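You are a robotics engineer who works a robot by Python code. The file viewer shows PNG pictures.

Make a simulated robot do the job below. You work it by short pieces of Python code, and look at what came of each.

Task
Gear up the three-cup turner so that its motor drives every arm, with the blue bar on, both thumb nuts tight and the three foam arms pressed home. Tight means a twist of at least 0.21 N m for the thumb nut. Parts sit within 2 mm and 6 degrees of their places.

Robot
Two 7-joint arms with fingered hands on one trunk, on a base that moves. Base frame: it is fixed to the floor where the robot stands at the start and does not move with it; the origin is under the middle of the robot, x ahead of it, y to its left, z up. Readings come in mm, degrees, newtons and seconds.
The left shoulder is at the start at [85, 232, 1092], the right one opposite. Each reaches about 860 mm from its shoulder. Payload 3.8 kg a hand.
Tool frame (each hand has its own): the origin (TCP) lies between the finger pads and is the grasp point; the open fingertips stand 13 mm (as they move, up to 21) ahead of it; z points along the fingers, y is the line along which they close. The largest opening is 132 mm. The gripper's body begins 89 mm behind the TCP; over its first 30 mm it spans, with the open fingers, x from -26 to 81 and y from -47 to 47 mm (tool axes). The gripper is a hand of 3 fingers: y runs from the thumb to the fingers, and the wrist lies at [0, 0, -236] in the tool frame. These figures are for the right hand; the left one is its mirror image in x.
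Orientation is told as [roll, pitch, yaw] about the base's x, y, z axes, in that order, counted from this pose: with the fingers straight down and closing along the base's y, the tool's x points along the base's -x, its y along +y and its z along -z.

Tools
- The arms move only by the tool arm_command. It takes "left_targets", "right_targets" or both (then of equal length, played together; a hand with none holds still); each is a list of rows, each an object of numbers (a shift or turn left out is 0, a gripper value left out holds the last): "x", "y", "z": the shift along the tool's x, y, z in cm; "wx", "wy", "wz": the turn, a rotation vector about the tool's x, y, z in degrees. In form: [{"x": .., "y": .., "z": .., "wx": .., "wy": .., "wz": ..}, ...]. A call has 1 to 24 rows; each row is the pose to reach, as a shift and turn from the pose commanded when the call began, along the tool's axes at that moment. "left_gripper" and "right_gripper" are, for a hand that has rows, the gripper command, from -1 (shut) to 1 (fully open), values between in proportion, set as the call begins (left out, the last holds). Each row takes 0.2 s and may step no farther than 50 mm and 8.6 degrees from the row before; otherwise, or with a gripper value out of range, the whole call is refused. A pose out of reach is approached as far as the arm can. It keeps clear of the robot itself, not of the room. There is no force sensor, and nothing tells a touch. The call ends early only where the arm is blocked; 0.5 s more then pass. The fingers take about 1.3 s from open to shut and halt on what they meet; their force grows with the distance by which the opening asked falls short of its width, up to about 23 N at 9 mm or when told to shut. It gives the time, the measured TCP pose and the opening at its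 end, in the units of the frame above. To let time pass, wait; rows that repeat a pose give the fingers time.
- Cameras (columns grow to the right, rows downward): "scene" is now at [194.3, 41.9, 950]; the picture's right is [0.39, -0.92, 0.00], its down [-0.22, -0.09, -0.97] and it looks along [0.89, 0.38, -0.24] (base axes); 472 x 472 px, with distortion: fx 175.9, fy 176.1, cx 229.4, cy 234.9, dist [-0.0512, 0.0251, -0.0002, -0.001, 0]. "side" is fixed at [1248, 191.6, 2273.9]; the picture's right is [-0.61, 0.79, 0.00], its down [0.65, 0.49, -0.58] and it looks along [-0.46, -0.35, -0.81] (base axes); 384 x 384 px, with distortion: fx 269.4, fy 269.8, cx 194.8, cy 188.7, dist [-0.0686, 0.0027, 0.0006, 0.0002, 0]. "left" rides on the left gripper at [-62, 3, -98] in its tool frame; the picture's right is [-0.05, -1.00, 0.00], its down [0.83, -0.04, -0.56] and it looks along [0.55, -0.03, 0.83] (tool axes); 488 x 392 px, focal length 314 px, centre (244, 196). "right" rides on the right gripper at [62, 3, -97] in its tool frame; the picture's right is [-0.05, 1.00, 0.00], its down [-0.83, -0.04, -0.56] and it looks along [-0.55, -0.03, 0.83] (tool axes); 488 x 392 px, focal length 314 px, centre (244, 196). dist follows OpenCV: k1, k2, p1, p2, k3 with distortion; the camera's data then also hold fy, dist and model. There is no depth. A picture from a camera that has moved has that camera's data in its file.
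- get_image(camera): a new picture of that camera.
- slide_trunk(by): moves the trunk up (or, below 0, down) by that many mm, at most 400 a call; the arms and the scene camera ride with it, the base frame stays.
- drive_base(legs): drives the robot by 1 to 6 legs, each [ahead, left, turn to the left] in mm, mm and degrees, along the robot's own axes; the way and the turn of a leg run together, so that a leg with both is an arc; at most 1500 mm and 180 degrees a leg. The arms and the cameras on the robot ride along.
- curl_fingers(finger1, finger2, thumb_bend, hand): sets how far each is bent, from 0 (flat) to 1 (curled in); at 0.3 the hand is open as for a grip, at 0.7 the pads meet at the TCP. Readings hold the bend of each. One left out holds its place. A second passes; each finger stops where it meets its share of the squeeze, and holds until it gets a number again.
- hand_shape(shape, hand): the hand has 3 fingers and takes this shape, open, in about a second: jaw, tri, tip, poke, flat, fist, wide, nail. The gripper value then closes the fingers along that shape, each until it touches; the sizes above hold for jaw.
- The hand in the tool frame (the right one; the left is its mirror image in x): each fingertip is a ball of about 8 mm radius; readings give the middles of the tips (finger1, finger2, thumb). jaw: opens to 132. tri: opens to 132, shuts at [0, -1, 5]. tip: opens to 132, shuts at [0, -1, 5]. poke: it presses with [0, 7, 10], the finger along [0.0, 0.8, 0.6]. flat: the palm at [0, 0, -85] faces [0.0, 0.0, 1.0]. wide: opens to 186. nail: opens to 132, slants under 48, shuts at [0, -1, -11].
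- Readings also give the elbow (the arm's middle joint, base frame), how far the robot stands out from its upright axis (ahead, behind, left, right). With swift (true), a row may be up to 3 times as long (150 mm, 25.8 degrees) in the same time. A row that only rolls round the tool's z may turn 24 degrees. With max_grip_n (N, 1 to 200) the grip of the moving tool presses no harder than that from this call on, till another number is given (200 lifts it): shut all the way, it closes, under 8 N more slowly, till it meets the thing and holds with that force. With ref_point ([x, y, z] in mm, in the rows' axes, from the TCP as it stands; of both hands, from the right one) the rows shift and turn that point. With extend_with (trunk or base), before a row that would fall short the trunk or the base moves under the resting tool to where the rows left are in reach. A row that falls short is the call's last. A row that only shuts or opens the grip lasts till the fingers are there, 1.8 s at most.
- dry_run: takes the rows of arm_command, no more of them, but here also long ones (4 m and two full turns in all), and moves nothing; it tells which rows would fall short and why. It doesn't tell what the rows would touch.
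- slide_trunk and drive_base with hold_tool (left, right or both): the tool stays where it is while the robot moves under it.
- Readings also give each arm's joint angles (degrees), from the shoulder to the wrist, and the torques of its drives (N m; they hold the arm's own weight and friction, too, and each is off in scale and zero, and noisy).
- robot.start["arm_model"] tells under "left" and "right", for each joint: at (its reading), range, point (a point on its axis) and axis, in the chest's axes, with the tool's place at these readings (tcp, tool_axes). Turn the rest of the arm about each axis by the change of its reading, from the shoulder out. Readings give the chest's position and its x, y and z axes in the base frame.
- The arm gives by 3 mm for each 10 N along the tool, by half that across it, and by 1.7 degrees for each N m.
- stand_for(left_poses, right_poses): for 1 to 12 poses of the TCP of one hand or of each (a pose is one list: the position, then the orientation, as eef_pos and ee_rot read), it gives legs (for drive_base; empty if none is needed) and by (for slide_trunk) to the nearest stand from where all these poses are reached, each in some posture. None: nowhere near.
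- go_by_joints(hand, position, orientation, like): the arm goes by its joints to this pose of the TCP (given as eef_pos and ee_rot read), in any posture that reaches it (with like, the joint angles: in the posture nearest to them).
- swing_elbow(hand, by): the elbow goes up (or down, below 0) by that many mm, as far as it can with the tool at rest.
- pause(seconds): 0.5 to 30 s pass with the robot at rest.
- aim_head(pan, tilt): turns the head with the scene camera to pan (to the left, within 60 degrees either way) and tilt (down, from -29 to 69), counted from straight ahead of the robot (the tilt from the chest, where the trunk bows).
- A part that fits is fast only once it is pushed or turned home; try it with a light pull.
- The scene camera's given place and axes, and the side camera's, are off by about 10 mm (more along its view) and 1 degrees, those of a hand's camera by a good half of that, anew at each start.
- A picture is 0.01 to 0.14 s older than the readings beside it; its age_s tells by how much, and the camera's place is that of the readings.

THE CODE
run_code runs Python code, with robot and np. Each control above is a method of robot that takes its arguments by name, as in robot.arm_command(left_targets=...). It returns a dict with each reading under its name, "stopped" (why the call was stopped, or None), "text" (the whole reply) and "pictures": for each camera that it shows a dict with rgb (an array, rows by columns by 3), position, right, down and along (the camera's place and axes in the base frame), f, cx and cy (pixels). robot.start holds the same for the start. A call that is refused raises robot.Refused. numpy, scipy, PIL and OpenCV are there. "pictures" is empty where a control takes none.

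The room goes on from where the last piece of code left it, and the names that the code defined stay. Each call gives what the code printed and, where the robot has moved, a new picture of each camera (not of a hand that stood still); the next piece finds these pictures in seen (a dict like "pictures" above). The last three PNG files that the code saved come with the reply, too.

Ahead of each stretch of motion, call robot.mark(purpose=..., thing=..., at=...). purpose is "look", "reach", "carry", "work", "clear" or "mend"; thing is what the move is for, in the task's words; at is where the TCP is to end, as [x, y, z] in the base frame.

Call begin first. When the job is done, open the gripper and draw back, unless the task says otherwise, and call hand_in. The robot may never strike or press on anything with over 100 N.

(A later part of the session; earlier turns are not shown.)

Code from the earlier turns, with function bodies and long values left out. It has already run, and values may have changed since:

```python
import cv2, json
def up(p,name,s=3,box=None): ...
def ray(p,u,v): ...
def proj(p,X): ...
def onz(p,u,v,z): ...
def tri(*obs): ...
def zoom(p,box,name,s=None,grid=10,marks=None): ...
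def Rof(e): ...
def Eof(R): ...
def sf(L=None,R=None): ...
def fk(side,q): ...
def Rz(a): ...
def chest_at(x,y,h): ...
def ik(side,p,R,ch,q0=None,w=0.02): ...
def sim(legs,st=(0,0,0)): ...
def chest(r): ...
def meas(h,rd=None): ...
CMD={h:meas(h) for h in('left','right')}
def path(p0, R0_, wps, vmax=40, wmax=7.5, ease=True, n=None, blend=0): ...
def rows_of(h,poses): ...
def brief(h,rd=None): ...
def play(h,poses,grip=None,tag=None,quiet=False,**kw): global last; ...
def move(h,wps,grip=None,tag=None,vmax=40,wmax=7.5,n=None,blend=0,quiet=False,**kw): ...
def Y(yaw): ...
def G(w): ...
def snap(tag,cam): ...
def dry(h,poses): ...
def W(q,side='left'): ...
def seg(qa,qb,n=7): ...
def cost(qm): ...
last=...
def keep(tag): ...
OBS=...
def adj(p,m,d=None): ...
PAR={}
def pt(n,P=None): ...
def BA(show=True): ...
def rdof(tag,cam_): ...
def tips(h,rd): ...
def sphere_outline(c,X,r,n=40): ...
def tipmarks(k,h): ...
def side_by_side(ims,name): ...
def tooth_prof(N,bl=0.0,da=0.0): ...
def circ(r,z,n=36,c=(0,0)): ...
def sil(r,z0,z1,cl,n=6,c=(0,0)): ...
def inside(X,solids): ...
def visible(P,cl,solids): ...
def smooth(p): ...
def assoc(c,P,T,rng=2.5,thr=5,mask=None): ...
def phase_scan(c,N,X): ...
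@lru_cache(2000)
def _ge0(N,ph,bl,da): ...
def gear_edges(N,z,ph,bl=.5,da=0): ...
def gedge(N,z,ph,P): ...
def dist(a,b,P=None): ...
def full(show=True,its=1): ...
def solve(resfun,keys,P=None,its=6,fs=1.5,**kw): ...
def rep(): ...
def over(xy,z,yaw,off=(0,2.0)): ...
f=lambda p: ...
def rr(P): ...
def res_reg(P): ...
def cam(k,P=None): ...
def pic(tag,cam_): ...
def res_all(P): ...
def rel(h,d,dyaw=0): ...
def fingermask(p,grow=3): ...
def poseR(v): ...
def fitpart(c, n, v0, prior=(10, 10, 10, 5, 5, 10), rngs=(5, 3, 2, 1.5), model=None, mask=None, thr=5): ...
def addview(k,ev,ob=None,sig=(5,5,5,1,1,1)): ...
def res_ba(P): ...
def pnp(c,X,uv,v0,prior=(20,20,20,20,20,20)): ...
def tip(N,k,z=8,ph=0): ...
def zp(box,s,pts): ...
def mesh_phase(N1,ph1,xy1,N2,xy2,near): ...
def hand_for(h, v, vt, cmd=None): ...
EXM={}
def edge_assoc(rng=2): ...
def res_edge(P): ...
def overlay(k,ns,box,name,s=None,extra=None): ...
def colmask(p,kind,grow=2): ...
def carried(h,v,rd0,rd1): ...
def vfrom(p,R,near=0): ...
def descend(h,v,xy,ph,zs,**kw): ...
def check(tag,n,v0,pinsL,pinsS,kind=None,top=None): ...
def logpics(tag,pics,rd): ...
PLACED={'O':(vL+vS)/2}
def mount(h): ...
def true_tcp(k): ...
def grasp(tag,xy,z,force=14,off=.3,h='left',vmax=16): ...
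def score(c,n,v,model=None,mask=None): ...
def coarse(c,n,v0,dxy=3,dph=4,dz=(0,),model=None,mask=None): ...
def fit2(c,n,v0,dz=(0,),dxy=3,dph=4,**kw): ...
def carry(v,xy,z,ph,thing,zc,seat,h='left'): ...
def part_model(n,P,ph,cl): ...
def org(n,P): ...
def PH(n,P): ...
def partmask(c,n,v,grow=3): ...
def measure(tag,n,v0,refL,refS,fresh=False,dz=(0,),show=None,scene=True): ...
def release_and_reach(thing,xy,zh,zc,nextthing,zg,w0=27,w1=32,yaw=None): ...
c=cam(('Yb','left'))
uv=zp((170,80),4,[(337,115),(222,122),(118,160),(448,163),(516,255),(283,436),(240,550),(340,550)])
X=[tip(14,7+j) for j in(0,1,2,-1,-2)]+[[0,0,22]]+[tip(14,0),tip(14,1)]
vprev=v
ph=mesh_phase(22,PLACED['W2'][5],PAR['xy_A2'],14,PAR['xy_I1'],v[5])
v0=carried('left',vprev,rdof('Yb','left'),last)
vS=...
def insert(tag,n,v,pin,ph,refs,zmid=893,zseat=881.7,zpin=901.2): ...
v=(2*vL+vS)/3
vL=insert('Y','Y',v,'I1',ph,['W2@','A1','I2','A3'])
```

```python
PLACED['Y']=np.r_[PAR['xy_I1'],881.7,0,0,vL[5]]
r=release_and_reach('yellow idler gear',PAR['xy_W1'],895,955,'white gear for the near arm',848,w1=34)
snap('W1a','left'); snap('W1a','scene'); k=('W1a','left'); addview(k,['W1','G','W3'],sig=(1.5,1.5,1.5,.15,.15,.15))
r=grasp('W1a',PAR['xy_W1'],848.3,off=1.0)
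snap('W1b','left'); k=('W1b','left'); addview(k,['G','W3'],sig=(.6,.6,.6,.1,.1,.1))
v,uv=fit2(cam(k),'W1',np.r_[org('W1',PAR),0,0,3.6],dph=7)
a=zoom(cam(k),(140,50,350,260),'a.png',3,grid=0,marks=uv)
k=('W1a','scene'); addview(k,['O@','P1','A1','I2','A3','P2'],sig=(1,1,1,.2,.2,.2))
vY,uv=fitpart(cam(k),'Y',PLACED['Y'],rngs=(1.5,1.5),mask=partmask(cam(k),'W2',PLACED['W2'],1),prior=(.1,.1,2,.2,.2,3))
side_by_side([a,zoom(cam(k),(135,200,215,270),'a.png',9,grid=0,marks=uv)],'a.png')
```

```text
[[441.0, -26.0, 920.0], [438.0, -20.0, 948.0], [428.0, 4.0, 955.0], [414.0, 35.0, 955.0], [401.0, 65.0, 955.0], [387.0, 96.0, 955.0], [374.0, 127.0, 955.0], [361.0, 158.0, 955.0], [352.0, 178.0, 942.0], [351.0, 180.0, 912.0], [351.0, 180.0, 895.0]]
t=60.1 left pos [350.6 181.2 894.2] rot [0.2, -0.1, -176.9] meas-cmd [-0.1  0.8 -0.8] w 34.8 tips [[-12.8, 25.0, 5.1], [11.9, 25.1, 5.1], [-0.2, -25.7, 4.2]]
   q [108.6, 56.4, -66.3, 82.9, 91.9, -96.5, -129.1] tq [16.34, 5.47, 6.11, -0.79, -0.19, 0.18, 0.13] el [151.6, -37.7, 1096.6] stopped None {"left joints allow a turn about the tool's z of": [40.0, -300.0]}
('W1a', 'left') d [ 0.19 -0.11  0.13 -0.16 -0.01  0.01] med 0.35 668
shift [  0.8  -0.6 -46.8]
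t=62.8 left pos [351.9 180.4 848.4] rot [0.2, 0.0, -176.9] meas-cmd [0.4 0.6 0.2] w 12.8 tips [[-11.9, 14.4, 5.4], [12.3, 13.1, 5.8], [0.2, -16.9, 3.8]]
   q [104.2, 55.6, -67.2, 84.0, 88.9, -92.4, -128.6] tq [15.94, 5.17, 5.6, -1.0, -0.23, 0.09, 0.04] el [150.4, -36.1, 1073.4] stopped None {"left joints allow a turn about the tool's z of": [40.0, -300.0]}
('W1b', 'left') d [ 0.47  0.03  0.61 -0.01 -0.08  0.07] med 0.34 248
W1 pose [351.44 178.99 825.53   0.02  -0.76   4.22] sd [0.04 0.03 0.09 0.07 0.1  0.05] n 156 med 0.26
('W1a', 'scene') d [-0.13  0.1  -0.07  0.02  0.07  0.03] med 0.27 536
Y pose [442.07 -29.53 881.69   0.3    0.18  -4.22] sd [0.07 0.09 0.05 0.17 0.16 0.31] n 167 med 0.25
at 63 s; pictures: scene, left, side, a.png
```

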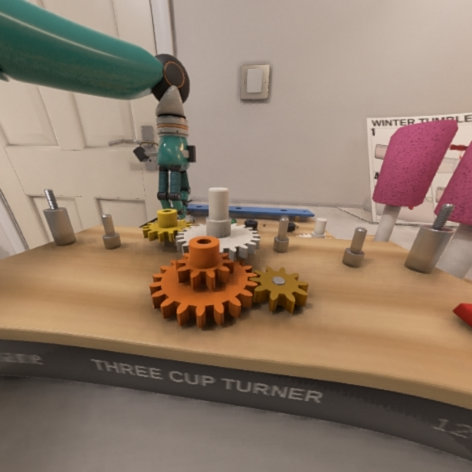

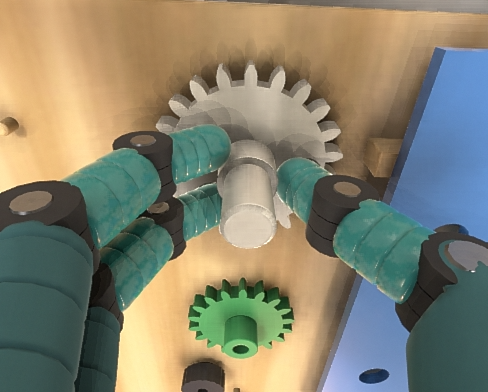

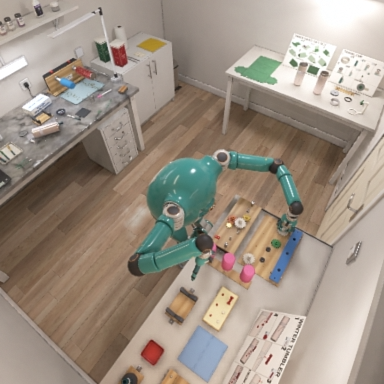

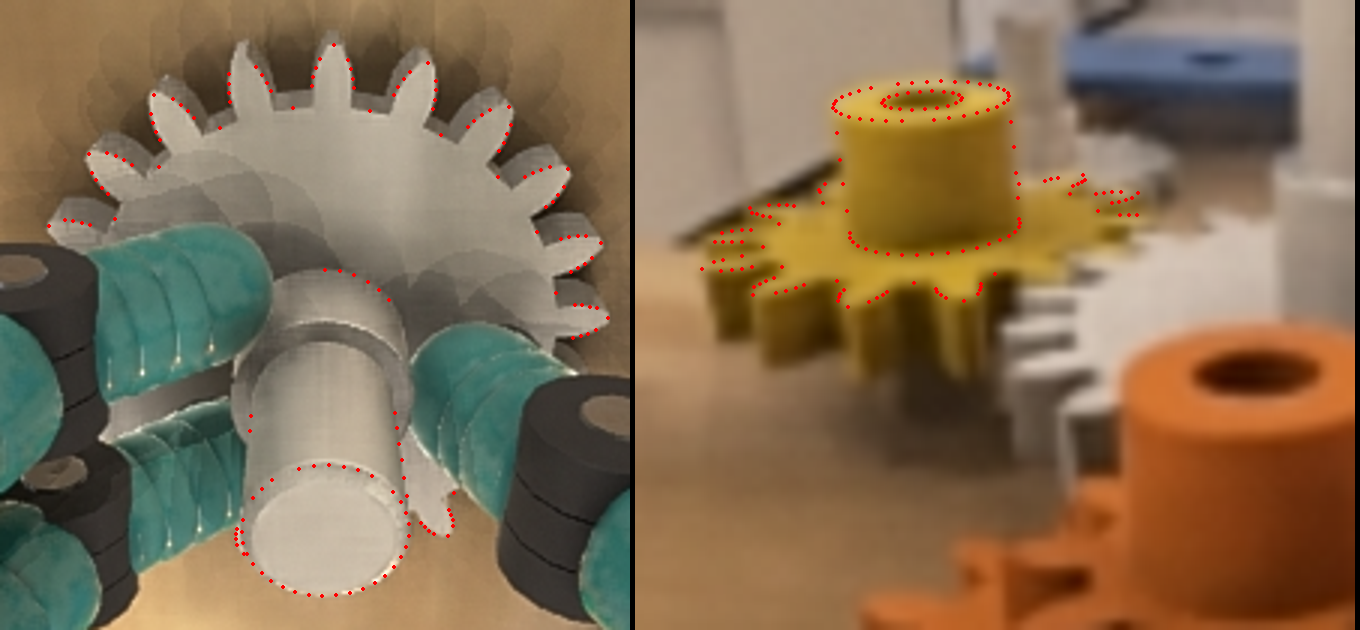

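```python
PLACED['Y'][5]=-4.2; vprev=v
ph=mesh_phase(14,PLACED['Y'][5],PAR['xy_I1'],22,PAR['xy_A1'],v[5]); print(ph)
r=carry(v,PAR['xy_A1'],911,ph,'white gear for the near arm',935,881.7)
v0=carried('left',vprev,rdof('W1b','left'),last); print(v0.round(1))
refs=['P1','W2@','Y@','O@','I2']
vL,vS=measure('W1c','W1',v0,refs,['O@','P1','A1','I2','A3','P2'],fresh=True,dz=(-1.5,0,1),show='a.png'); print(PAR['xy_A1'])
```

```text
9.610004105086663
[391.4 -46.4 933.7] [  -0.    -0.8 -171.6]
t=65.8 left pos [389.9 -46.1 933.7] rot [0.0, -0.9, -171.7] meas-cmd [-1.5  0.3  0. ] w 12.9 tips [[-12.5, 12.6, 5.4], [12.2, 12.3, 5.0], [0.1, -15.3, 4.3]]
   q [109.5, 68.7, -58.7, 133.8, 106.0, -97.0, -83.0] tq [11.28, 4.25, 5.07, -2.45, 0.01, 0.12, -0.01] el [101.0, -79.8, 1134.5] stopped None {"left joints allow a turn about the tool's z of": [90.0, -260.0]}
[389.2 -47.5 910.8   0.2   0.2   9.4]
('W1c', 'left') d [-1.3  -0.1   0.14 -0.03 -0.02  0.13] med 0.36 493
W1 pose [390.25 -47.17 910.97   0.21  -0.29  11.46] sd [0.04 0.04 0.09 0.08 0.11 0.05] n 143 med 0.24
('W1c', 'scene') d [-0.11  0.16 -0.08  0.04  0.07  0.02] med 0.25 520
W1 pose [389.5  -46.82 911.06   0.44  -0.17  11.83] sd [0.32 0.31 0.06 0.1  0.1  0.29] n 154 med 0.33
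[391.14004482 -47.31608164]
at 66 s; pictures: scene, left, side, a.png
```

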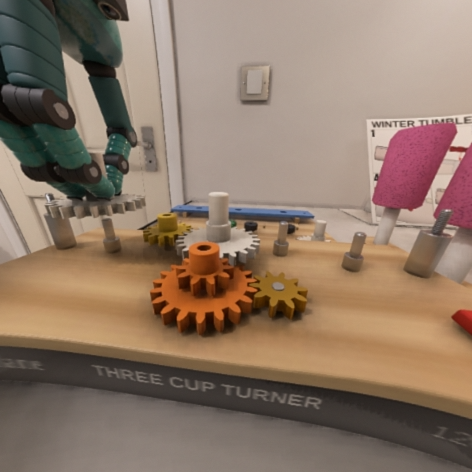

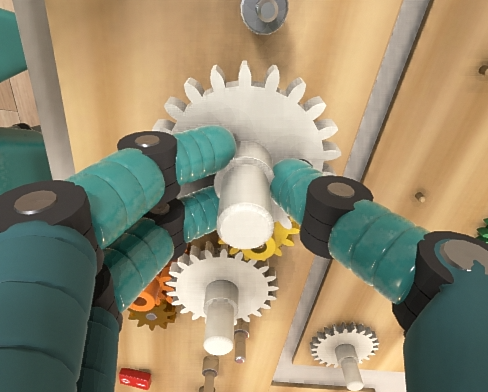

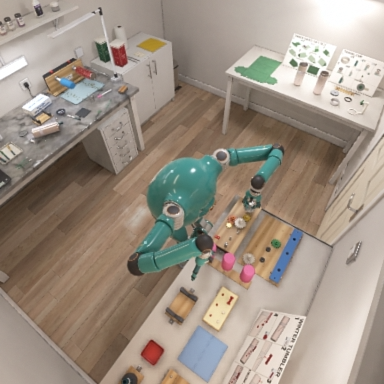

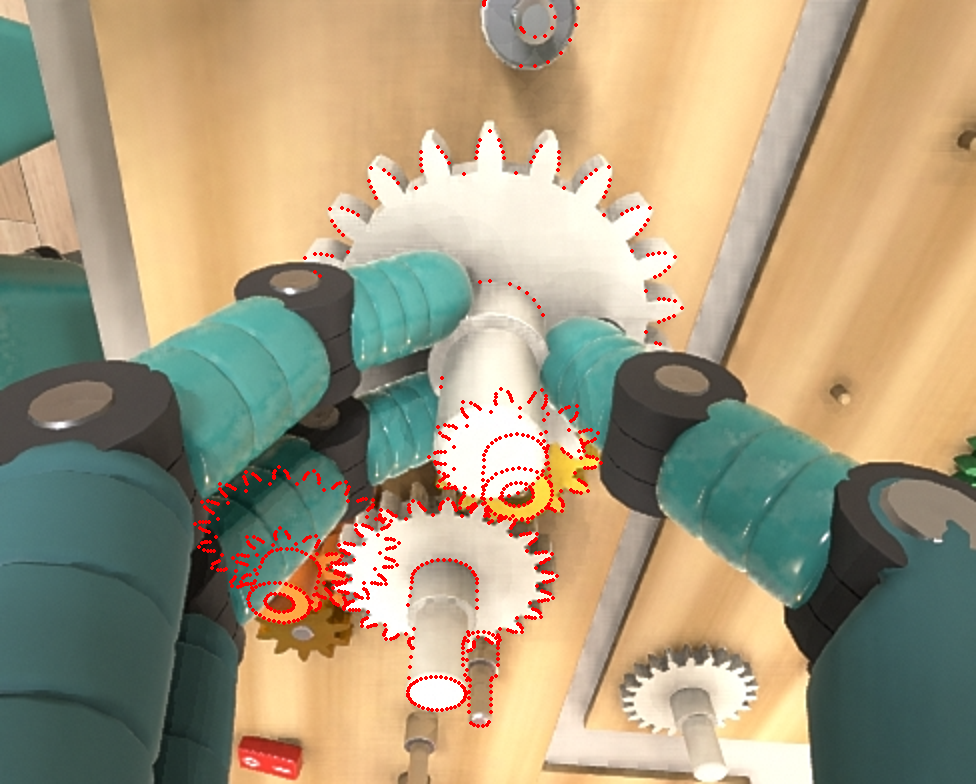

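```python
v=(3*vL+vS)/4
vL=insert('W1','W1',v,'A1',ph,refs)
```

```text
t=67.4 left pos [393.1 -46.8 916. ] rot [0.2, -0.9, -173.6] meas-cmd [ 0.5 -0.2  0.3] w 13.0 tips [[-12.5, 12.6, 5.4], [12.2, 12.3, 5.0], [0.1, -15.3, 4.3]]
   q [109.8, 68.7, -61.8, 134.7, 104.1, -94.8, -84.6] tq [11.07, 3.71, 4.29, -2.14, -0.02, 0.1, -0.04] el [103.1, -80.6, 1126.3] stopped None {"left joints allow a turn about the tool's z of": [90.0, -260.0]}
('W1d', 'left') d [ 0.03 -0.36 -0.3   0.03 -0.05  0.13] med 0.4 593
W1 pose [391.76 -47.77 894.53   0.03  -0.98   9.51] sd [0.04 0.04 0.1  0.07 0.11 0.05] n 151 med 0.33
NOT CONTINUED
at 67 s; pictures: scene, left, side
```

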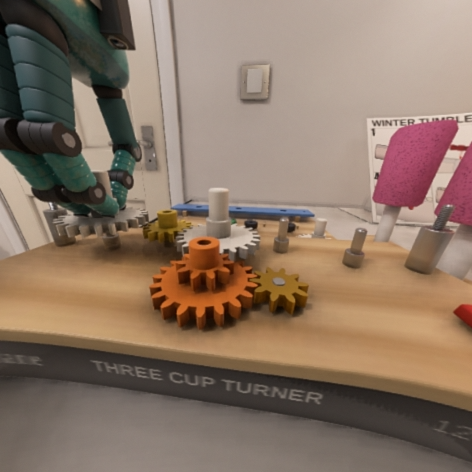

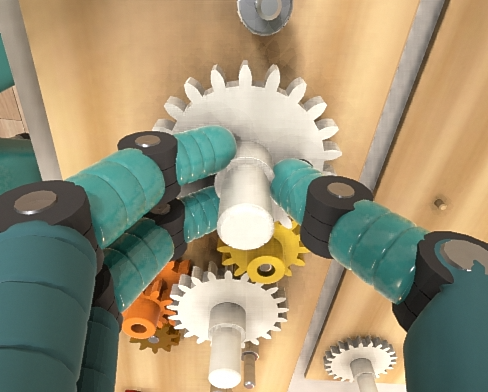

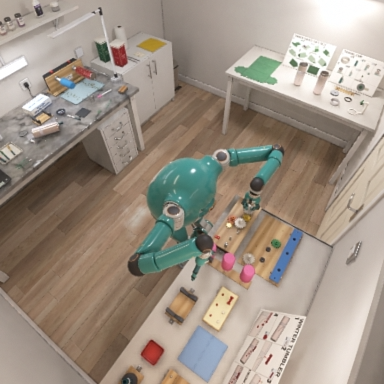

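```python
v=vL.copy(); v[3:5]*=.5; v[2]-=.7
r=descend('left',v,PAR['xy_A1'],ph,list(np.linspace(893.8,881.2,5)[1:]))
vL,_=measure('W1e','W1',np.r_[PAR['xy_A1'],881.7,0,0,ph],refs,[],fresh=True,scene=False,dz=(-1,0,1.5))
```

```text
t=68.5 left pos [392.8 -44.8 903.4] rot [0.3, -1.6, -173.6] meas-cmd [0.6 1.3 0.3] w 13.0 tips [[-12.5, 12.6, 5.4], [12.2, 12.3, 5.0], [0.1, -15.3, 4.3]]
   q [108.5, 68.0, -62.8, 135.0, 102.0, -94.4, -84.2] tq [10.58, 3.04, 4.03, -1.51, -0.08, 0.23, 0.0] el [101.0, -76.1, 1117.2] stopped None {"left joints allow a turn about the tool's z of": [90.0, -260.0]}
('W1e', 'left') d [ 0.48 -0.11 -0.54  0.12 -0.01  0.16] med 0.4 581
W1 pose [391.56 -47.72 881.79  -0.41  -0.16   9.81] sd [0.04 0.04 0.09 0.07 0.1  0.05] n 154 med 0.26
at 69 s; pictures: scene, left, side
```

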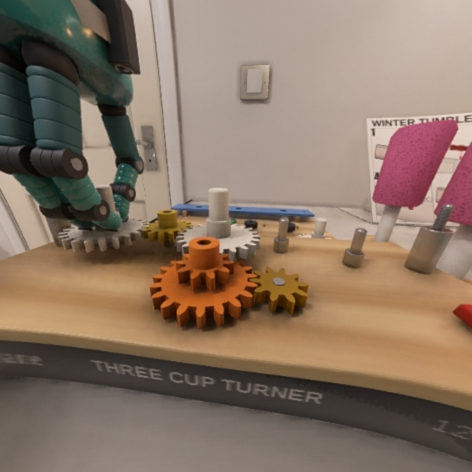

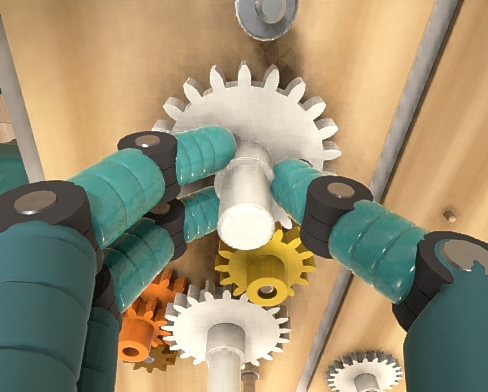

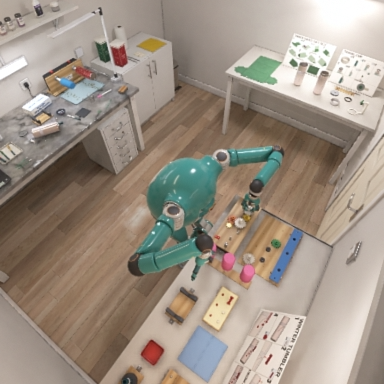

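```python
PLACED['W1']=np.r_[PAR['xy_A1'],881.7,0,0,vL[5]]
r=release_and_reach('white gear for the near arm',PAR['xy_G'],890,962,'green idler gear',849,w1=32)
snap('Ga','left'); snap('Ga','scene'); k=('Ga','left'); addview(k,['G','W3'],sig=(1.5,1.5,1.5,.15,.15,.15))
r=grasp('Ga',PAR['xy_G'],849.0,off=.8)
snap('Gb','left'); k=('Gb','left'); addview(k,['W3'],sig=(.6,.6,.6,.1,.1,.1))
_fm=fingermask
def fingermask(p,grow=3):
    hsv=cv2.cvtColor(p['rgb'],cv2.COLOR_RGB2HSV).astype(int); m=(hsv[...,0]>76)&(hsv[...,0]<100)&(hsv[...,1]>40)
    m=cv2.morphologyEx(m.astype(np.uint8),cv2.MORPH_OPEN,np.ones((5,5),np.uint8))
    dk=((hsv[...,2]<85)&(hsv[...,1]<90)).astype(np.uint8); dk=cv2.morphologyEx(dk,cv2.MORPH_OPEN,np.ones((7,7),np.uint8))
    return cv2.dilate(m|dk,np.ones((2*grow+1,2*grow+1),np.uint8))>0
v,uv=fit2(cam(k),'G',np.r_[org('G',PAR),0,0,3.6],dph=10)
zoom(cam(k),(160,65,340,245),'a.png',4,grid=0,marks=uv)
k=('Ga','scene'); addview(k,['O@','P1','I2','A3','P2'],sig=(1,1,1,.2,.2,.2))
vW,uv=fitpart(cam(k),'W2',PLACED['W2'],rngs=(1.5,1.5),mask=partmask(cam(k),'O',PLACED['O'],1),prior=(.1,.1,2,.2,.2,3))
vW1,uv=fitpart(cam(k),'W1',PLACED['W1'],rngs=(1.5,1.5),prior=(.1,.1,2,.2,.2,3))
```

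```text
[[392.0, -46.0, 920.0], [393.0, -43.0, 950.0], [398.0, -22.0, 962.0], [407.0, 11.0, 962.0], [415.0, 44.0, 962.0], [423.0, 77.0, 962.0], [431.0, 109.0, 962.0], [439.0, 142.0, 962.0], [447.0, 173.0, 960.0], [450.0, 186.0, 940.0], [450.0, 187.0, 907.0], [450.0, 187.0, 890.0]]
t=73.1 left pos [450.2 186.9 891.1] rot [-0.2, 0.0, -177.0] meas-cmd [-0.2  0.1  1.1] w 31.7 tips [[-11.9, 24.0, 6.4], [11.5, 24.5, 5.6], [0.1, -25.3, 4.2]]
   q [113.6, 43.3, -69.3, 76.5, 91.4, -95.4, -122.0] tq [17.57, 5.02, 5.32, -0.17, -0.13, 0.17, 0.02] el [226.5, -7.2, 1095.5] stopped None {"left joints allow a turn about the tool's z of": [50.0, -290.0]}
('Ga', 'left') d [0.14 0.17 0.39 0.01 0.16 0.09] med 0.4 447
shift [  1.5   0.2 -42.5]
t=75.4 left pos [452.4 186.1 849.5] rot [-0.2, 0.1, -177.1] meas-cmd [ 0.5 -0.8  2. ] w 12.6 tips [[-12.0, 12.4, 4.9], [12.1, 11.5, 5.8], [-0.1, -18.5, 4.4]]
   q [109.7, 42.2, -70.2, 77.1, 88.5, -92.0, -121.6] tq [16.66, 4.84, 4.95, -0.32, -0.24, 0.15, 0.01] el [224.6, -6.8, 1072.4] stopped None {"left joints allow a turn about the tool's z of": [50.0, -290.0]}
('Gb', 'left') d [ 0.33  0.39  0.14  0.02 -0.02  0.06] med 0.33 51
G pose [450.98 185.79 825.92   0.65   0.41   3.32] sd [0.07 0.04 0.11 0.14 0.13 0.06] n 168 med 0.4
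('Ga', 'scene') d [-0.18  0.22 -0.01 -0.06  0.01  0.01] med 0.28 492
W2 pose [494.87 -40.82 881.62   0.06   0.01   7.27] sd [0.05 0.09 0.05 0.09 0.09 0.17] n 212 med 0.22
W1 pose [390.98 -47.3  881.44  -0.11   0.18   9.69] sd [0.09 0.08 0.04 0.09 0.08 0.15] n 242 med 0.26
at 75 s; pictures: scene, left, side, a.png
```

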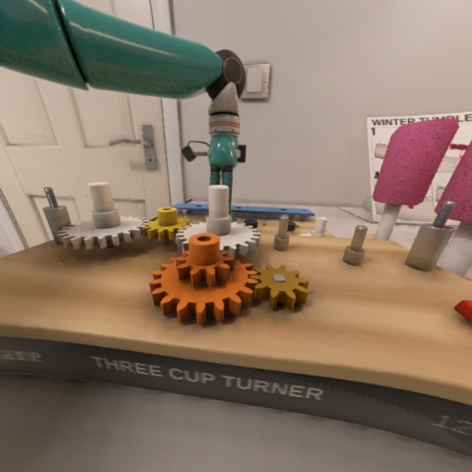

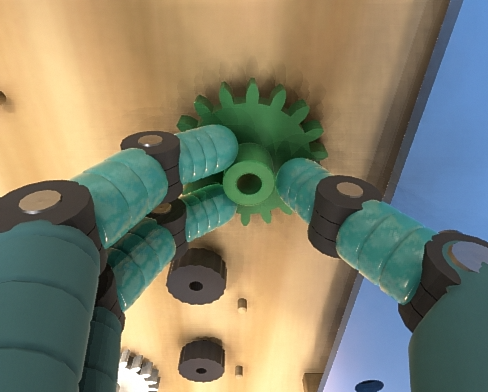

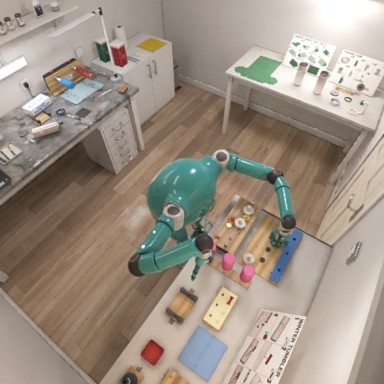

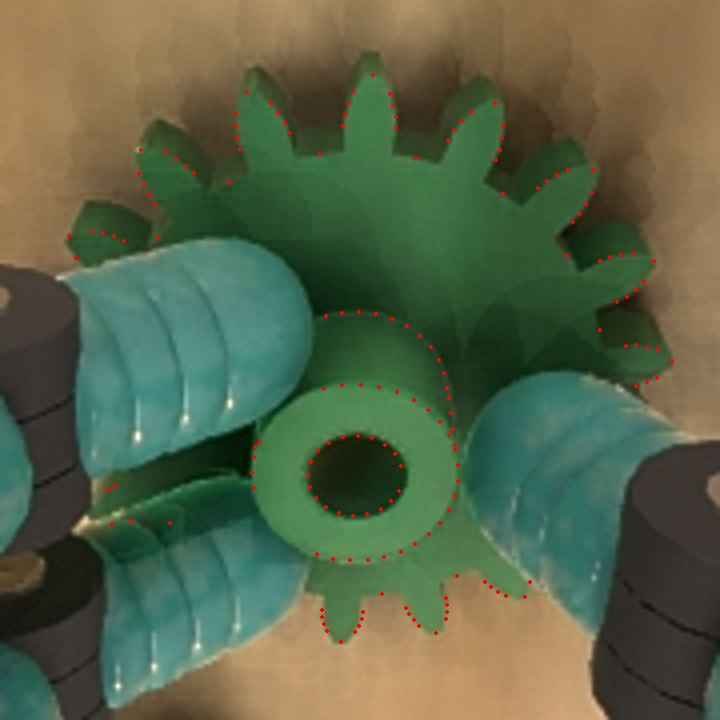

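```python
PLACED['W2'][5]=7.3; PLACED['W1'][5]=9.7
r=play('left',[CMD['left']]*3,grip=-1)
snap('Gb','left'); k=('Gb','left'); addview(k,['W3'],sig=(.6,.6,.6,.1,.1,.1))
v,uv=fit2(cam(k),'G',v,dph=8)
```

```text
t=76.3 left pos [452.  186.7 847.2] rot [-0.2, 0.0, -177.0] meas-cmd [ 0.1 -0.2 -0.3] w 10.5 tips [[-12.6, 9.3, 4.9], [12.1, 7.1, 3.8], [0.2, -16.7, 3.0]]
   q [109.7, 42.2, -70.3, 77.1, 88.5, -92.0, -121.6] tq [17.14, 4.55, 5.47, -0.68, -0.06, 0.02, 0.05] el [222.0, -4.7, 1073.2] stopped None {"left joints allow a turn about the tool's z of": [50.0, -290.0]}
('Gb', 'left') d [ 0.2   0.43  0.18  0.02 -0.03  0.04] med 0.32 39
G pose [450.33 187.66 826.07   0.93   0.27   5.39] sd [0.07 0.04 0.12 0.16 0.14 0.06] n 144 med 0.28
at 76 s; pictures: scene, side
```

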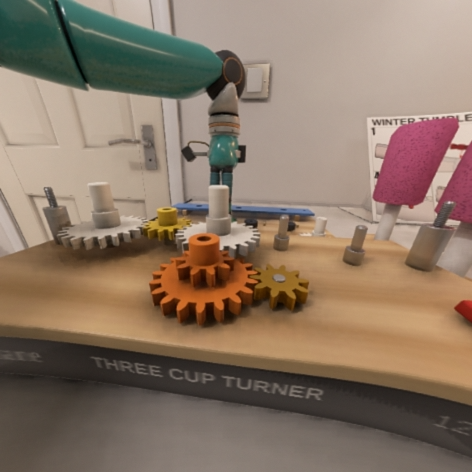

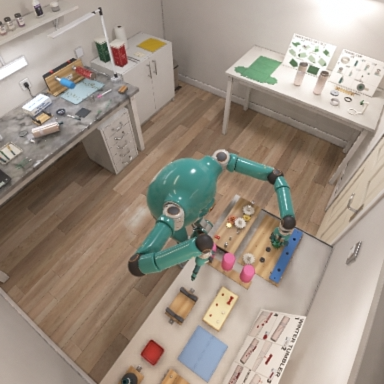

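```python
vprev=v
ph=mesh_phase(22,PLACED['W2'][5],PAR['xy_A2'],18,PAR['xy_I2'],v[5]); print(ph)
r=carry(v,PAR['xy_I2'],910,ph,'green idler gear',925,881.7)
v0=np.r_[PAR['xy_I2'],909.5,0,0,ph]
refs=['W2@','A3','P2','W3']
vL,vS=measure('Gc','G',v0,refs,['O@','P1','I2','A3','P2'],fresh=True,dz=(-1.5,0,1),show='a.png'); print(PAR['xy_I2'])
```

```text
9.362099356302366
[552.1 -18.8 931.5] [   0.9    0.2 -173. ]
t=79.1 left pos [552.2 -19.1 931.9] rot [1.0, 0.0, -173.1] meas-cmd [ 0.1 -0.3  0.4] w 10.0 tips [[-12.6, 9.3, 4.9], [11.6, 6.8, 4.9], [0.2, -16.7, 3.0]]
   q [118.5, 38.4, -65.2, 112.6, 100.8, -97.1, -75.0] tq [14.2, 3.8, 5.62, -1.63, -0.01, 0.16, 0.04] el [255.9, -1.1, 1120.6] stopped None {"left joints allow a turn about the tool's z of": [90.0, -270.0]}
('Gc', 'left') d [ 0.05 -0.97 -0.39  0.11 -0.08 -0.02] med 0.33 232
G pose [551.31 -17.79 907.88  -0.29  -0.78  10.31] sd [0.07 0.05 0.13 0.17 0.16 0.06] n 131 med 0.32
('Gc', 'scene') d [-0.14  0.2  -0.12  0.01  0.04  0.01] med 0.25 484
G pose [551.72 -14.09 907.58  -0.48  -0.4    9.55] sd [0.14 0.63 0.1  0.14 0.13 0.33] n 175 med 0.38
[550.61942361 -18.58056908]
at 79 s; pictures: scene, left, side, a.png
```

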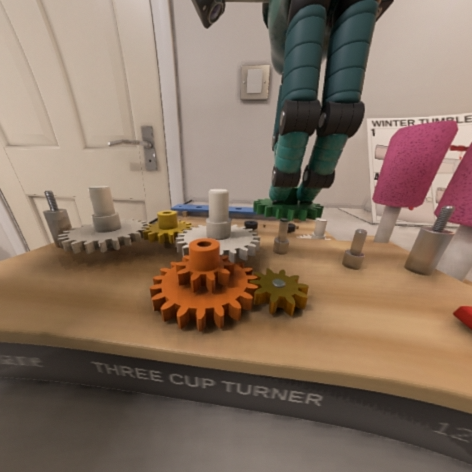

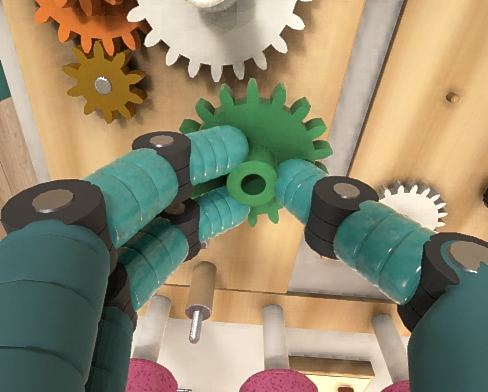

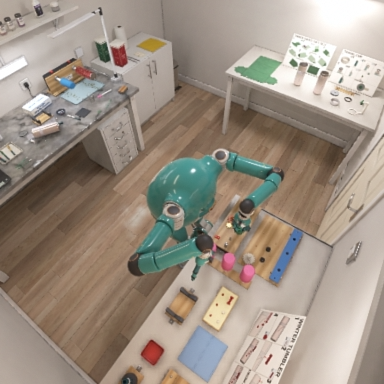

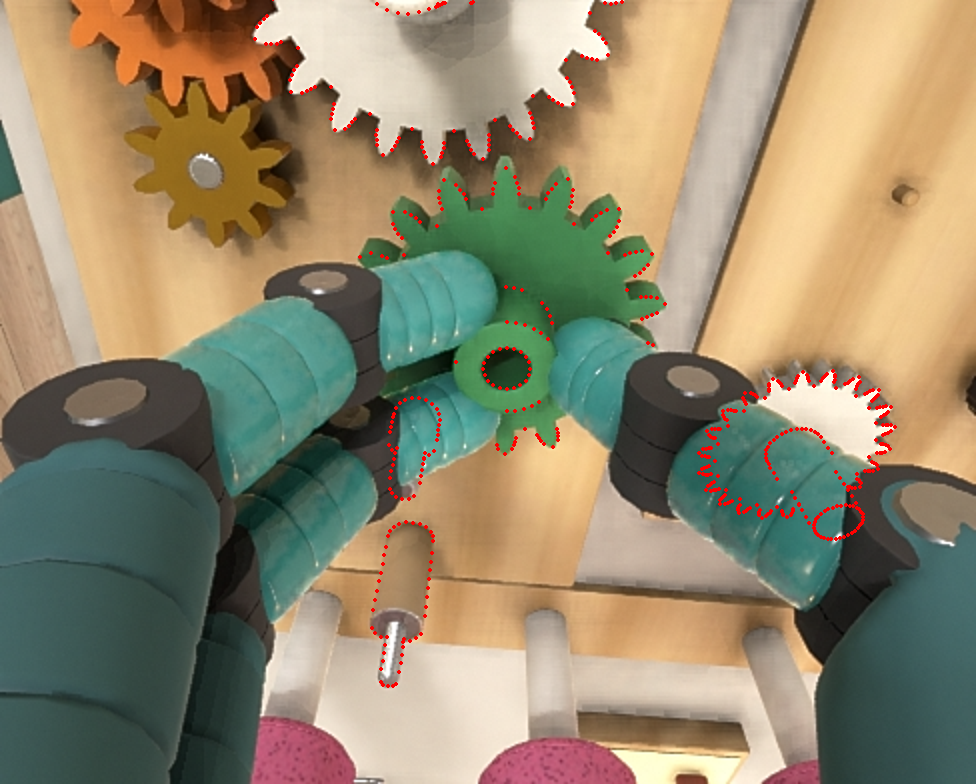

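```python
def insert(tag,n,v,pin,ph,refs,zmid=893,zseat=881.7,zpin=901.2):
    xy=PAR['xy_'+pin]
    descend('left',v,xy,ph,[(v[2]+zpin+2)/2,zpin+2,zpin-.5,zpin-3,(zpin-3+zmid)/2,zmid])
    v,_=measure(tag+'d',n,np.r_[xy,zmid,0,0,ph],refs,[],fresh=True,scene=False,dz=(-1,0,1.5))
    if abs(v[2]-zmid)<2.5 and np.linalg.norm(v[:2]-xy)<1.1 and abs(v[5]-ph)<2.5:
        vv=v.copy(); vv[3:5]*=.5; vv[2]-=.3
        descend('left',vv,.3*v[:2]+.7*xy,ph,list(np.linspace(zmid,zseat-.5,5)[1:]))
        v,_=measure(tag+'e',n,np.r_[xy,zseat,0,0,ph],refs,[],fresh=True,scene=False,dz=(-1,0,1.5))
    else: print('NOT CONTINUED')
    return v
vL=insert('G','G',vL,'I2',ph,['W2@','P2','W3'])
```

```text
t=80.8 left pos [551.2 -19.4 916.4] rot [0.5, -0.4, -173.7] meas-cmd [-0.5  0.4 -0.2] w 10.0 tips [[-12.6, 9.3, 4.9], [11.6, 6.8, 4.9], [0.2, -16.7, 3.0]]
   q [117.2, 38.0, -66.5, 113.4, 98.8, -96.5, -75.0] tq [14.44, 4.01, 5.47, -1.86, -0.16, 0.03, 0.05] el [259.9, -1.4, 1113.7] stopped None {"left joints allow a turn about the tool's z of": [90.0, -250.0]}
('Gd', 'left') d [-0.25  0.29 -0.23  0.08 -0.05 -0.02] med 0.35 214
G pose [550.52 -18.39 893.23  -0.49  -0.03   9.89] sd [0.07 0.04 0.12 0.17 0.15 0.06] n 133 med 0.28
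t=81.9 left pos [551.4 -18.5 904.6] rot [0.1, -0.4, -174.6] meas-cmd [-0.4  1.5 -0.2] w 8.5 tips [[-12.6, 9.3, 4.9], [11.6, 6.8, 4.9], [0.3, -16.2, 3.7]]
   q [116.3, 37.7, -67.3, 114.2, 97.1, -95.9, -75.3] tq [14.05, 3.72, 5.41, -1.38, -0.14, -0.03, 0.11] el [256.3, 0.5, 1111.2] stopped None {"left joints allow a turn about the tool's z of": [90.0, -250.0]}
('Ge', 'left') d [ 0.56 -0.36  0.49  0.04 -0.21 -0.04] med 0.38 216
G pose [550.36 -18.73 882.55  -1.06  -0.27   9.28] sd [0.08 0.05 0.13 0.18 0.16 0.06] n 126 med 0.32
at 82 s; pictures: scene, left, side
```

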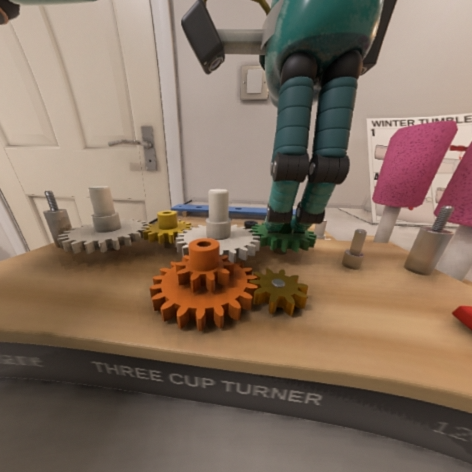

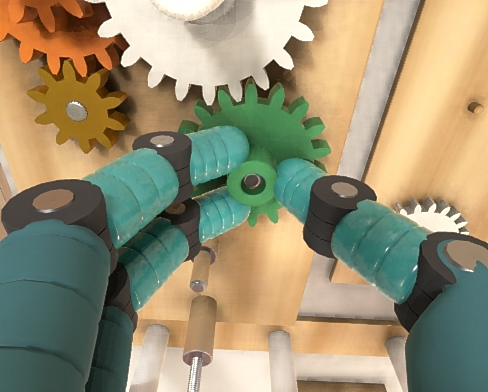

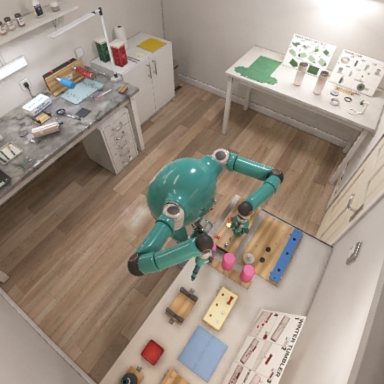

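```python
PLACED['G']=np.r_[PAR['xy_I2'],881.7,0,0,vL[5]]
def grasp(tag,xy,z,force=14,off=.3,h='left',vmax=16):
    pt_,Rt=true_tcp((tag,h)); d=np.r_[xy,z]-Rt@np.array([0,off,0])-pt_; print('shift',d.round(1))
    move(h,[rel(h,[d[0],d[1],d[2]*.4]),rel(h,d)],vmax=vmax,quiet=True)
    return play(h,[CMD[h]]*6,grip=-1,max_grip_n=force)
r=release_and_reach('green idler gear',PAR['xy_W3'],895,950,'white gear for the far arm',848,w1=34)
snap('W3a','left'); snap('W3a','scene'); k=('W3a','left'); addview(k,['W3'],sig=(1.5,1.5,1.5,.15,.15,.15))
r=grasp('W3a',PAR['xy_W3'],848.5,off=.8)
snap('W3b','left'); k=('W3b','left'); PAR['d_W3b_left']=np.zeros(6); OBS[k]={}
v,uv=fit2(cam(k),'W3',np.r_[org('W3',PAR),0,0,3.6],dph=7,dz=(-1,0,1))
a=zoom(cam(k),(140,50,350,260),'a.png',3,grid=0,marks=uv)
k=('W3a','scene'); addview(k,['O@','W2@','W1@','P1','A3','P2'],sig=(1,1,1,.2,.2,.2))
vG,uv=fitpart(cam(k),'G',PLACED['G'],rngs=(1.5,1.5),mask=partmask(cam(k),'W2',PLACED['W2'],1),prior=(.1,.1,2,.2,.2,3))
side_by_side([a,zoom(cam(k),(240,200,330,270),'a.png',9,grid=0,marks=uv)],'a.png')
```

```text
[[552.0, -20.0, 923.0], [558.0, -10.0, 946.0], [573.0, 17.0, 950.0], [591.0, 48.0, 950.0], [609.0, 79.0, 950.0], [623.0, 102.0, 942.0], [626.0, 108.0, 913.0], [626.0, 108.0, 895.0]]
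t=85.2 left pos [625.6 108.5 894.9] rot [0.2, -0.1, -176.8] meas-cmd [-0.1  0.7 -0.1] w 33.1 tips [[-12.3, 25.3, 5.2], [11.9, 24.3, 4.6], [0.5, -26.2, 4.2]]
   q [119.8, 22.1, -70.5, 74.3, 92.1, -95.1, -101.9] tq [17.51, 5.1, 5.95, -0.94, -0.12, 0.13, 0.07] el [348.3, 4.8, 1104.3] stopped None {"left joints allow a turn about the tool's z of": [70.0, -270.0]}
('W3a', 'left') d [-1.65  0.65 -0.02  0.02 -0.15 -0.07] med 0.32 271
shift [  0.9  -0.7 -46.1]
t=88.0 left pos [626.7 108.3 847.9] rot [0.1, -0.1, -176.8] meas-cmd [ 0.1  1.2 -1. ] w 12.1 tips [[-11.6, 14.6, 5.1], [12.3, 12.6, 4.8], [0.5, -14.9, 3.6]]
   q [116.3, 21.2, -73.7, 74.9, 89.5, -90.8, -101.6] tq [16.82, 3.69, 5.29, -0.85, 0.15, -0.01, 0.0] el [345.0, 5.2, 1082.8] stopped None {"left joints allow a turn about the tool's z of": [70.0, -270.0]}
W3 pose [626.76 105.35 825.95   0.42  -0.12   5.18] sd [0.04 0.03 0.08 0.07 0.09 0.05] n 155 med 0.22
('W3a', 'scene') d [-0.2   0.07 -0.15  0.08  0.06  0.01] med 0.33 960
G pose [550.37 -18.55 881.55   0.08   0.1    7.51] sd [0.06 0.1  0.05 0.12 0.13 0.19] n 206 med 0.27
at 88 s; pictures: scene, left, side, a.png
```

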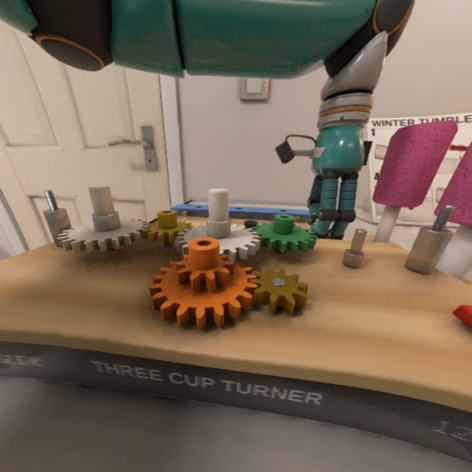

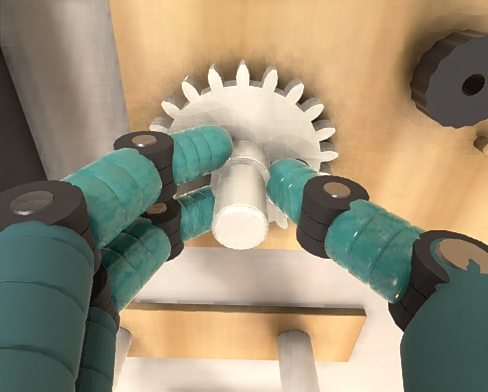

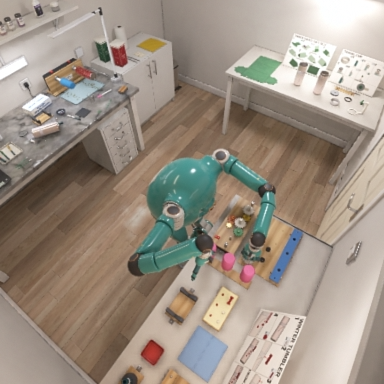

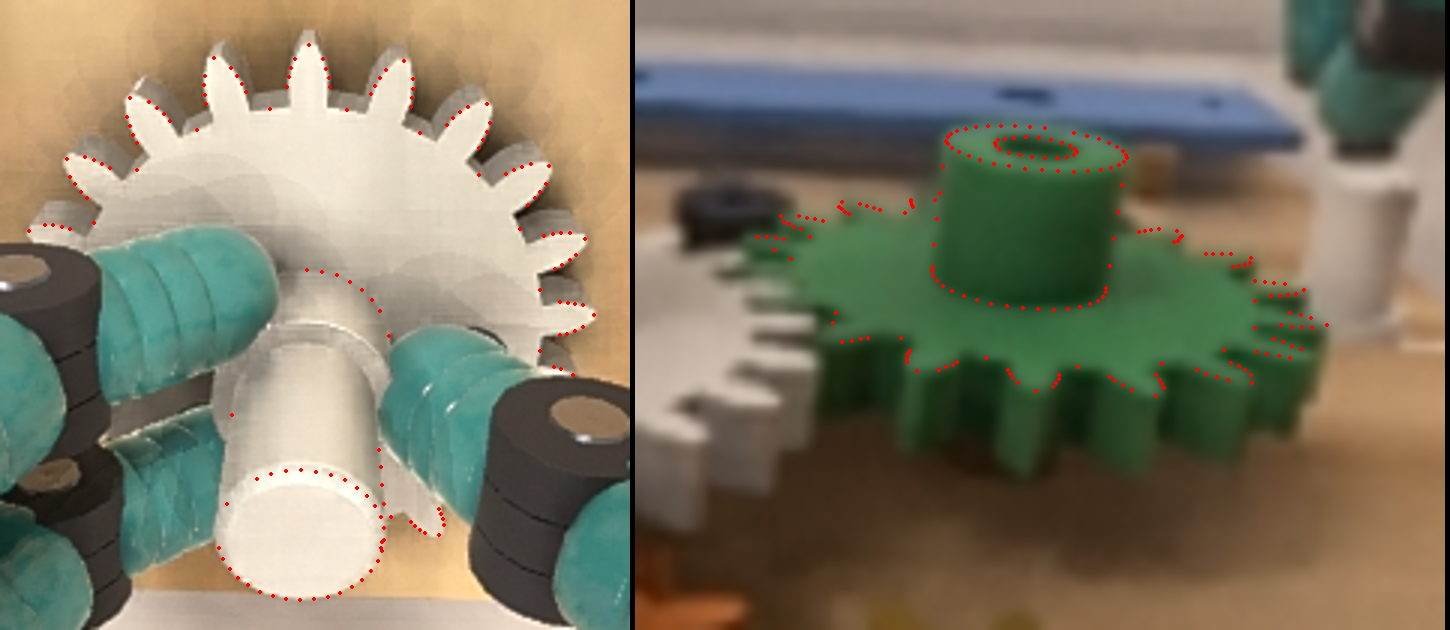

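```python
PLACED['G'][5]=7.6; vprev=v
ph=mesh_phase(18,PLACED['G'][5],PAR['xy_I2'],22,PAR['xy_A3'],v[5]); print(ph)
r=carry(v,PAR['xy_A3'],911,ph,'white gear for the far arm',930,881.7)
v0=np.r_[PAR['xy_A3'],911,0,0,ph]
refs=['G@','P2']
vL,vS=measure('W3c','W3',v0,refs,['O@','W2@','G@','P1','A3','P2'],fresh=True,dz=(-1.5,0,1),show='a.png'); print(PAR['xy_A3'])
```

```text
8.174857001386913
[608.5 -31.8 934. ] [   0.4   -0.1 -174. ]
t=90.5 left pos [608.9 -30.8 934.4] rot [0.5, -0.1, -174.0] meas-cmd [0.4 1.  0.4] w 11.6 tips [[-11.6, 14.6, 5.1], [12.3, 12.6, 4.8], [0.5, -14.9, 3.6]]
   q [121.1, 28.4, -66.0, 106.0, 99.3, -97.4, -72.3] tq [14.21, 4.34, 5.84, -1.75, 0.06, 0.1, 0.01] el [314.5, 2.6, 1128.4] stopped None {"left joints allow a turn about the tool's z of": [100.0, -270.0]}
('W3c', 'left') d [-0.59  0.31  0.47  0.28 -0.04  0.16] med 0.56 111
W3 pose [608.01 -32.93 911.26  -0.36  -0.42   8.63] sd [0.04 0.04 0.09 0.07 0.09 0.05] n 147 med 0.22
('W3c', 'scene') d [-0.08  0.06  0.07  0.02  0.04  0.05] med 0.32 918
W3 pose [609.29 -30.96 910.76  -0.61  -0.3    8.44] sd [0.19 0.34 0.06 0.09 0.08 0.19] n 170 med 0.42
[608.69338285 -33.69020057]
at 90 s; pictures: scene, left, side, a.png
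```

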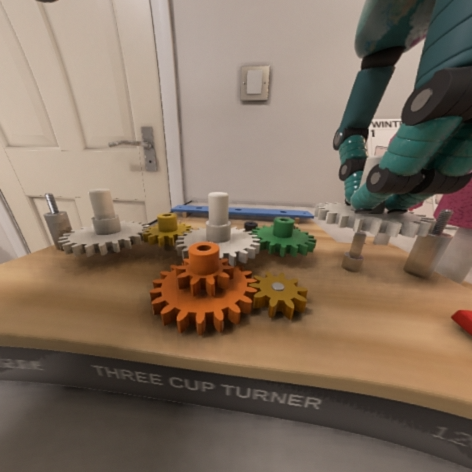

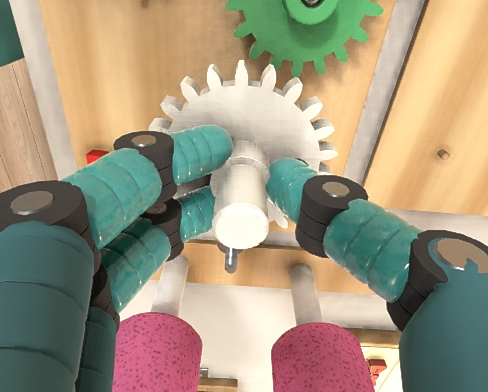

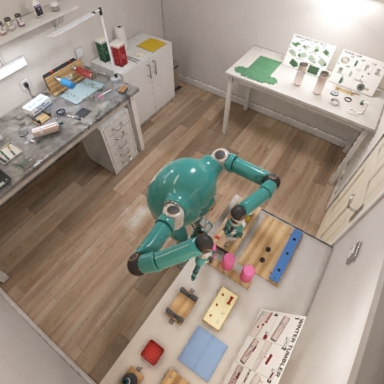

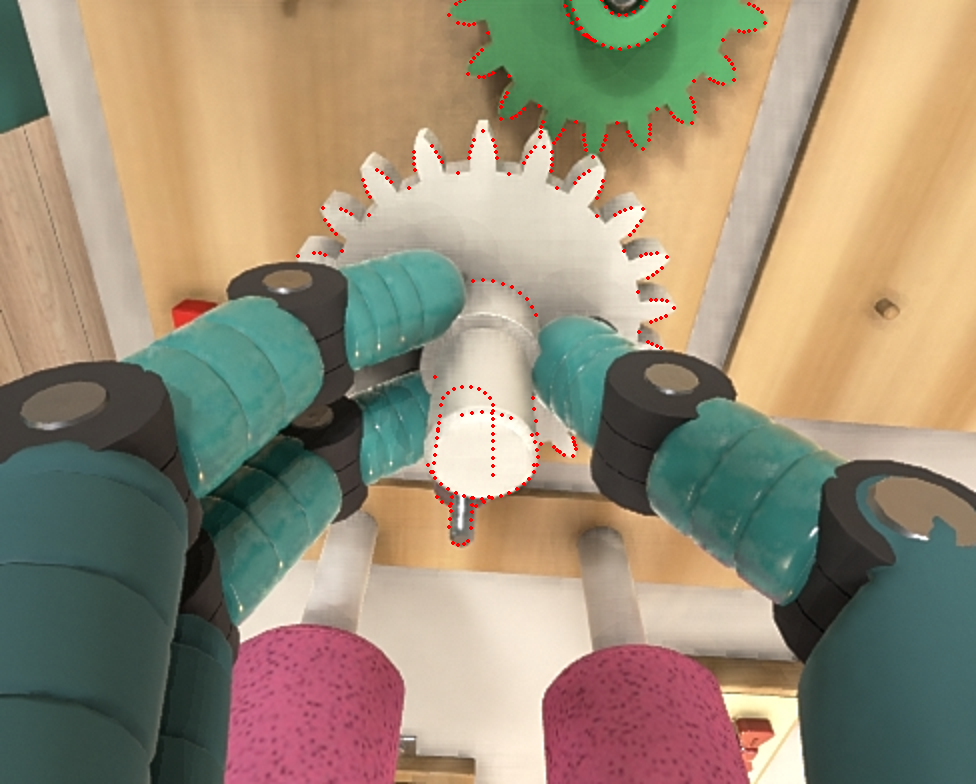

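```python
k=('W3c','left')
for it in range(2):
    vG,_=fitpart(cam(k),'G',PLACED['G'],rngs=(2,1.5),mask=EXM[k],prior=(.5,.5,.5,.1,.1,3)); PLACED['G'][5]=vG[5]
    addview(k,refs,sig=(.8,.8,.8,.1,.1,.1))
vL,_=fitpart(cam(k),'W3',vL,rngs=(2,1.5))
ph=mesh_phase(18,PLACED['G'][5],PAR['xy_I2'],22,PAR['xy_A3'],vL[5]); print(ph)
v=vL.copy(); v[:2]+=.15*(vS[:2]-vL[:2])
vL=insert('W3','W3',v,'A3',ph,refs)
```

```text
G pose [550.47 -18.47 881.76   0.03   0.48   7.15] sd [0.04 0.05 0.2  0.09 0.13 0.06] n 91 med 0.25
('W3c', 'left') d [-0.67  0.64  0.31  0.12 -0.07  0.02] med 0.62 111
G pose [550.52 -18.5  881.53   0.     0.43   7.  ] sd [0.04 0.05 0.2  0.09 0.13 0.06] n 91 med 0.25
('W3c', 'left') d [-0.68  0.72  0.23  0.09 -0.07 -0.02] med 0.59 111
W3 pose [608.01 -33.06 911.03  -0.51  -0.45   8.46] sd [0.04 0.04 0.09 0.07 0.09 0.05] n 146 med 0.21
8.664148691577054
t=92.0 left pos [609.4 -32.1 915.3] rot [-0.2, -0.7, -174.1] meas-cmd [ 0.3  0.8 -0.6] w 11.6 tips [[-11.6, 14.6, 5.1], [12.3, 12.6, 4.8], [0.5, -14.9, 3.6]]
   q [119.9, 27.6, -67.7, 106.8, 97.0, -96.4, -71.4] tq [14.59, 3.93, 5.62, -1.28, -0.05, 0.05, 0.06] el [317.3, 2.5, 1118.3] stopped None {"left joints allow a turn about the tool's z of": [100.0, -270.0]}
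('W3d', 'left') d [-1.09 -0.38 -0.58  0.01 -0.01 -0.1 ] med 0.72 120
W3 pose [608.68 -33.73 892.73   0.16  -0.04   8.8 ] sd [0.04 0.04 0.09 0.08 0.1  0.05] n 145 med 0.26
t=93.1 left pos [608.9 -31.4 905.1] rot [-0.3, -0.7, -174.1] meas-cmd [-0.3  1.4  0.4] w 11.6 tips [[-11.6, 14.6, 5.1], [12.3, 12.6, 4.8], [0.5, -14.9, 3.6]]
   q [118.9, 27.4, -68.5, 107.1, 95.8, -95.8, -71.3] tq [14.24, 3.72, 5.53, -1.27, -0.01, 0.09, 0.04] el [315.6, 6.7, 1112.3] stopped None {"left joints allow a turn about the tool's z of": [100.0, -270.0]}
('W3e', 'left') d [ 0.   -0.04 -0.84  0.04 -0.07 -0.1 ] med 0.7 126
W3 pose [608.67 -33.84 882.45  -0.11  -0.04   9.09] sd [0.04 0.04 0.08 0.07 0.09 0.05] n 155 med 0.22
at 93 s; pictures: scene, left, side
```

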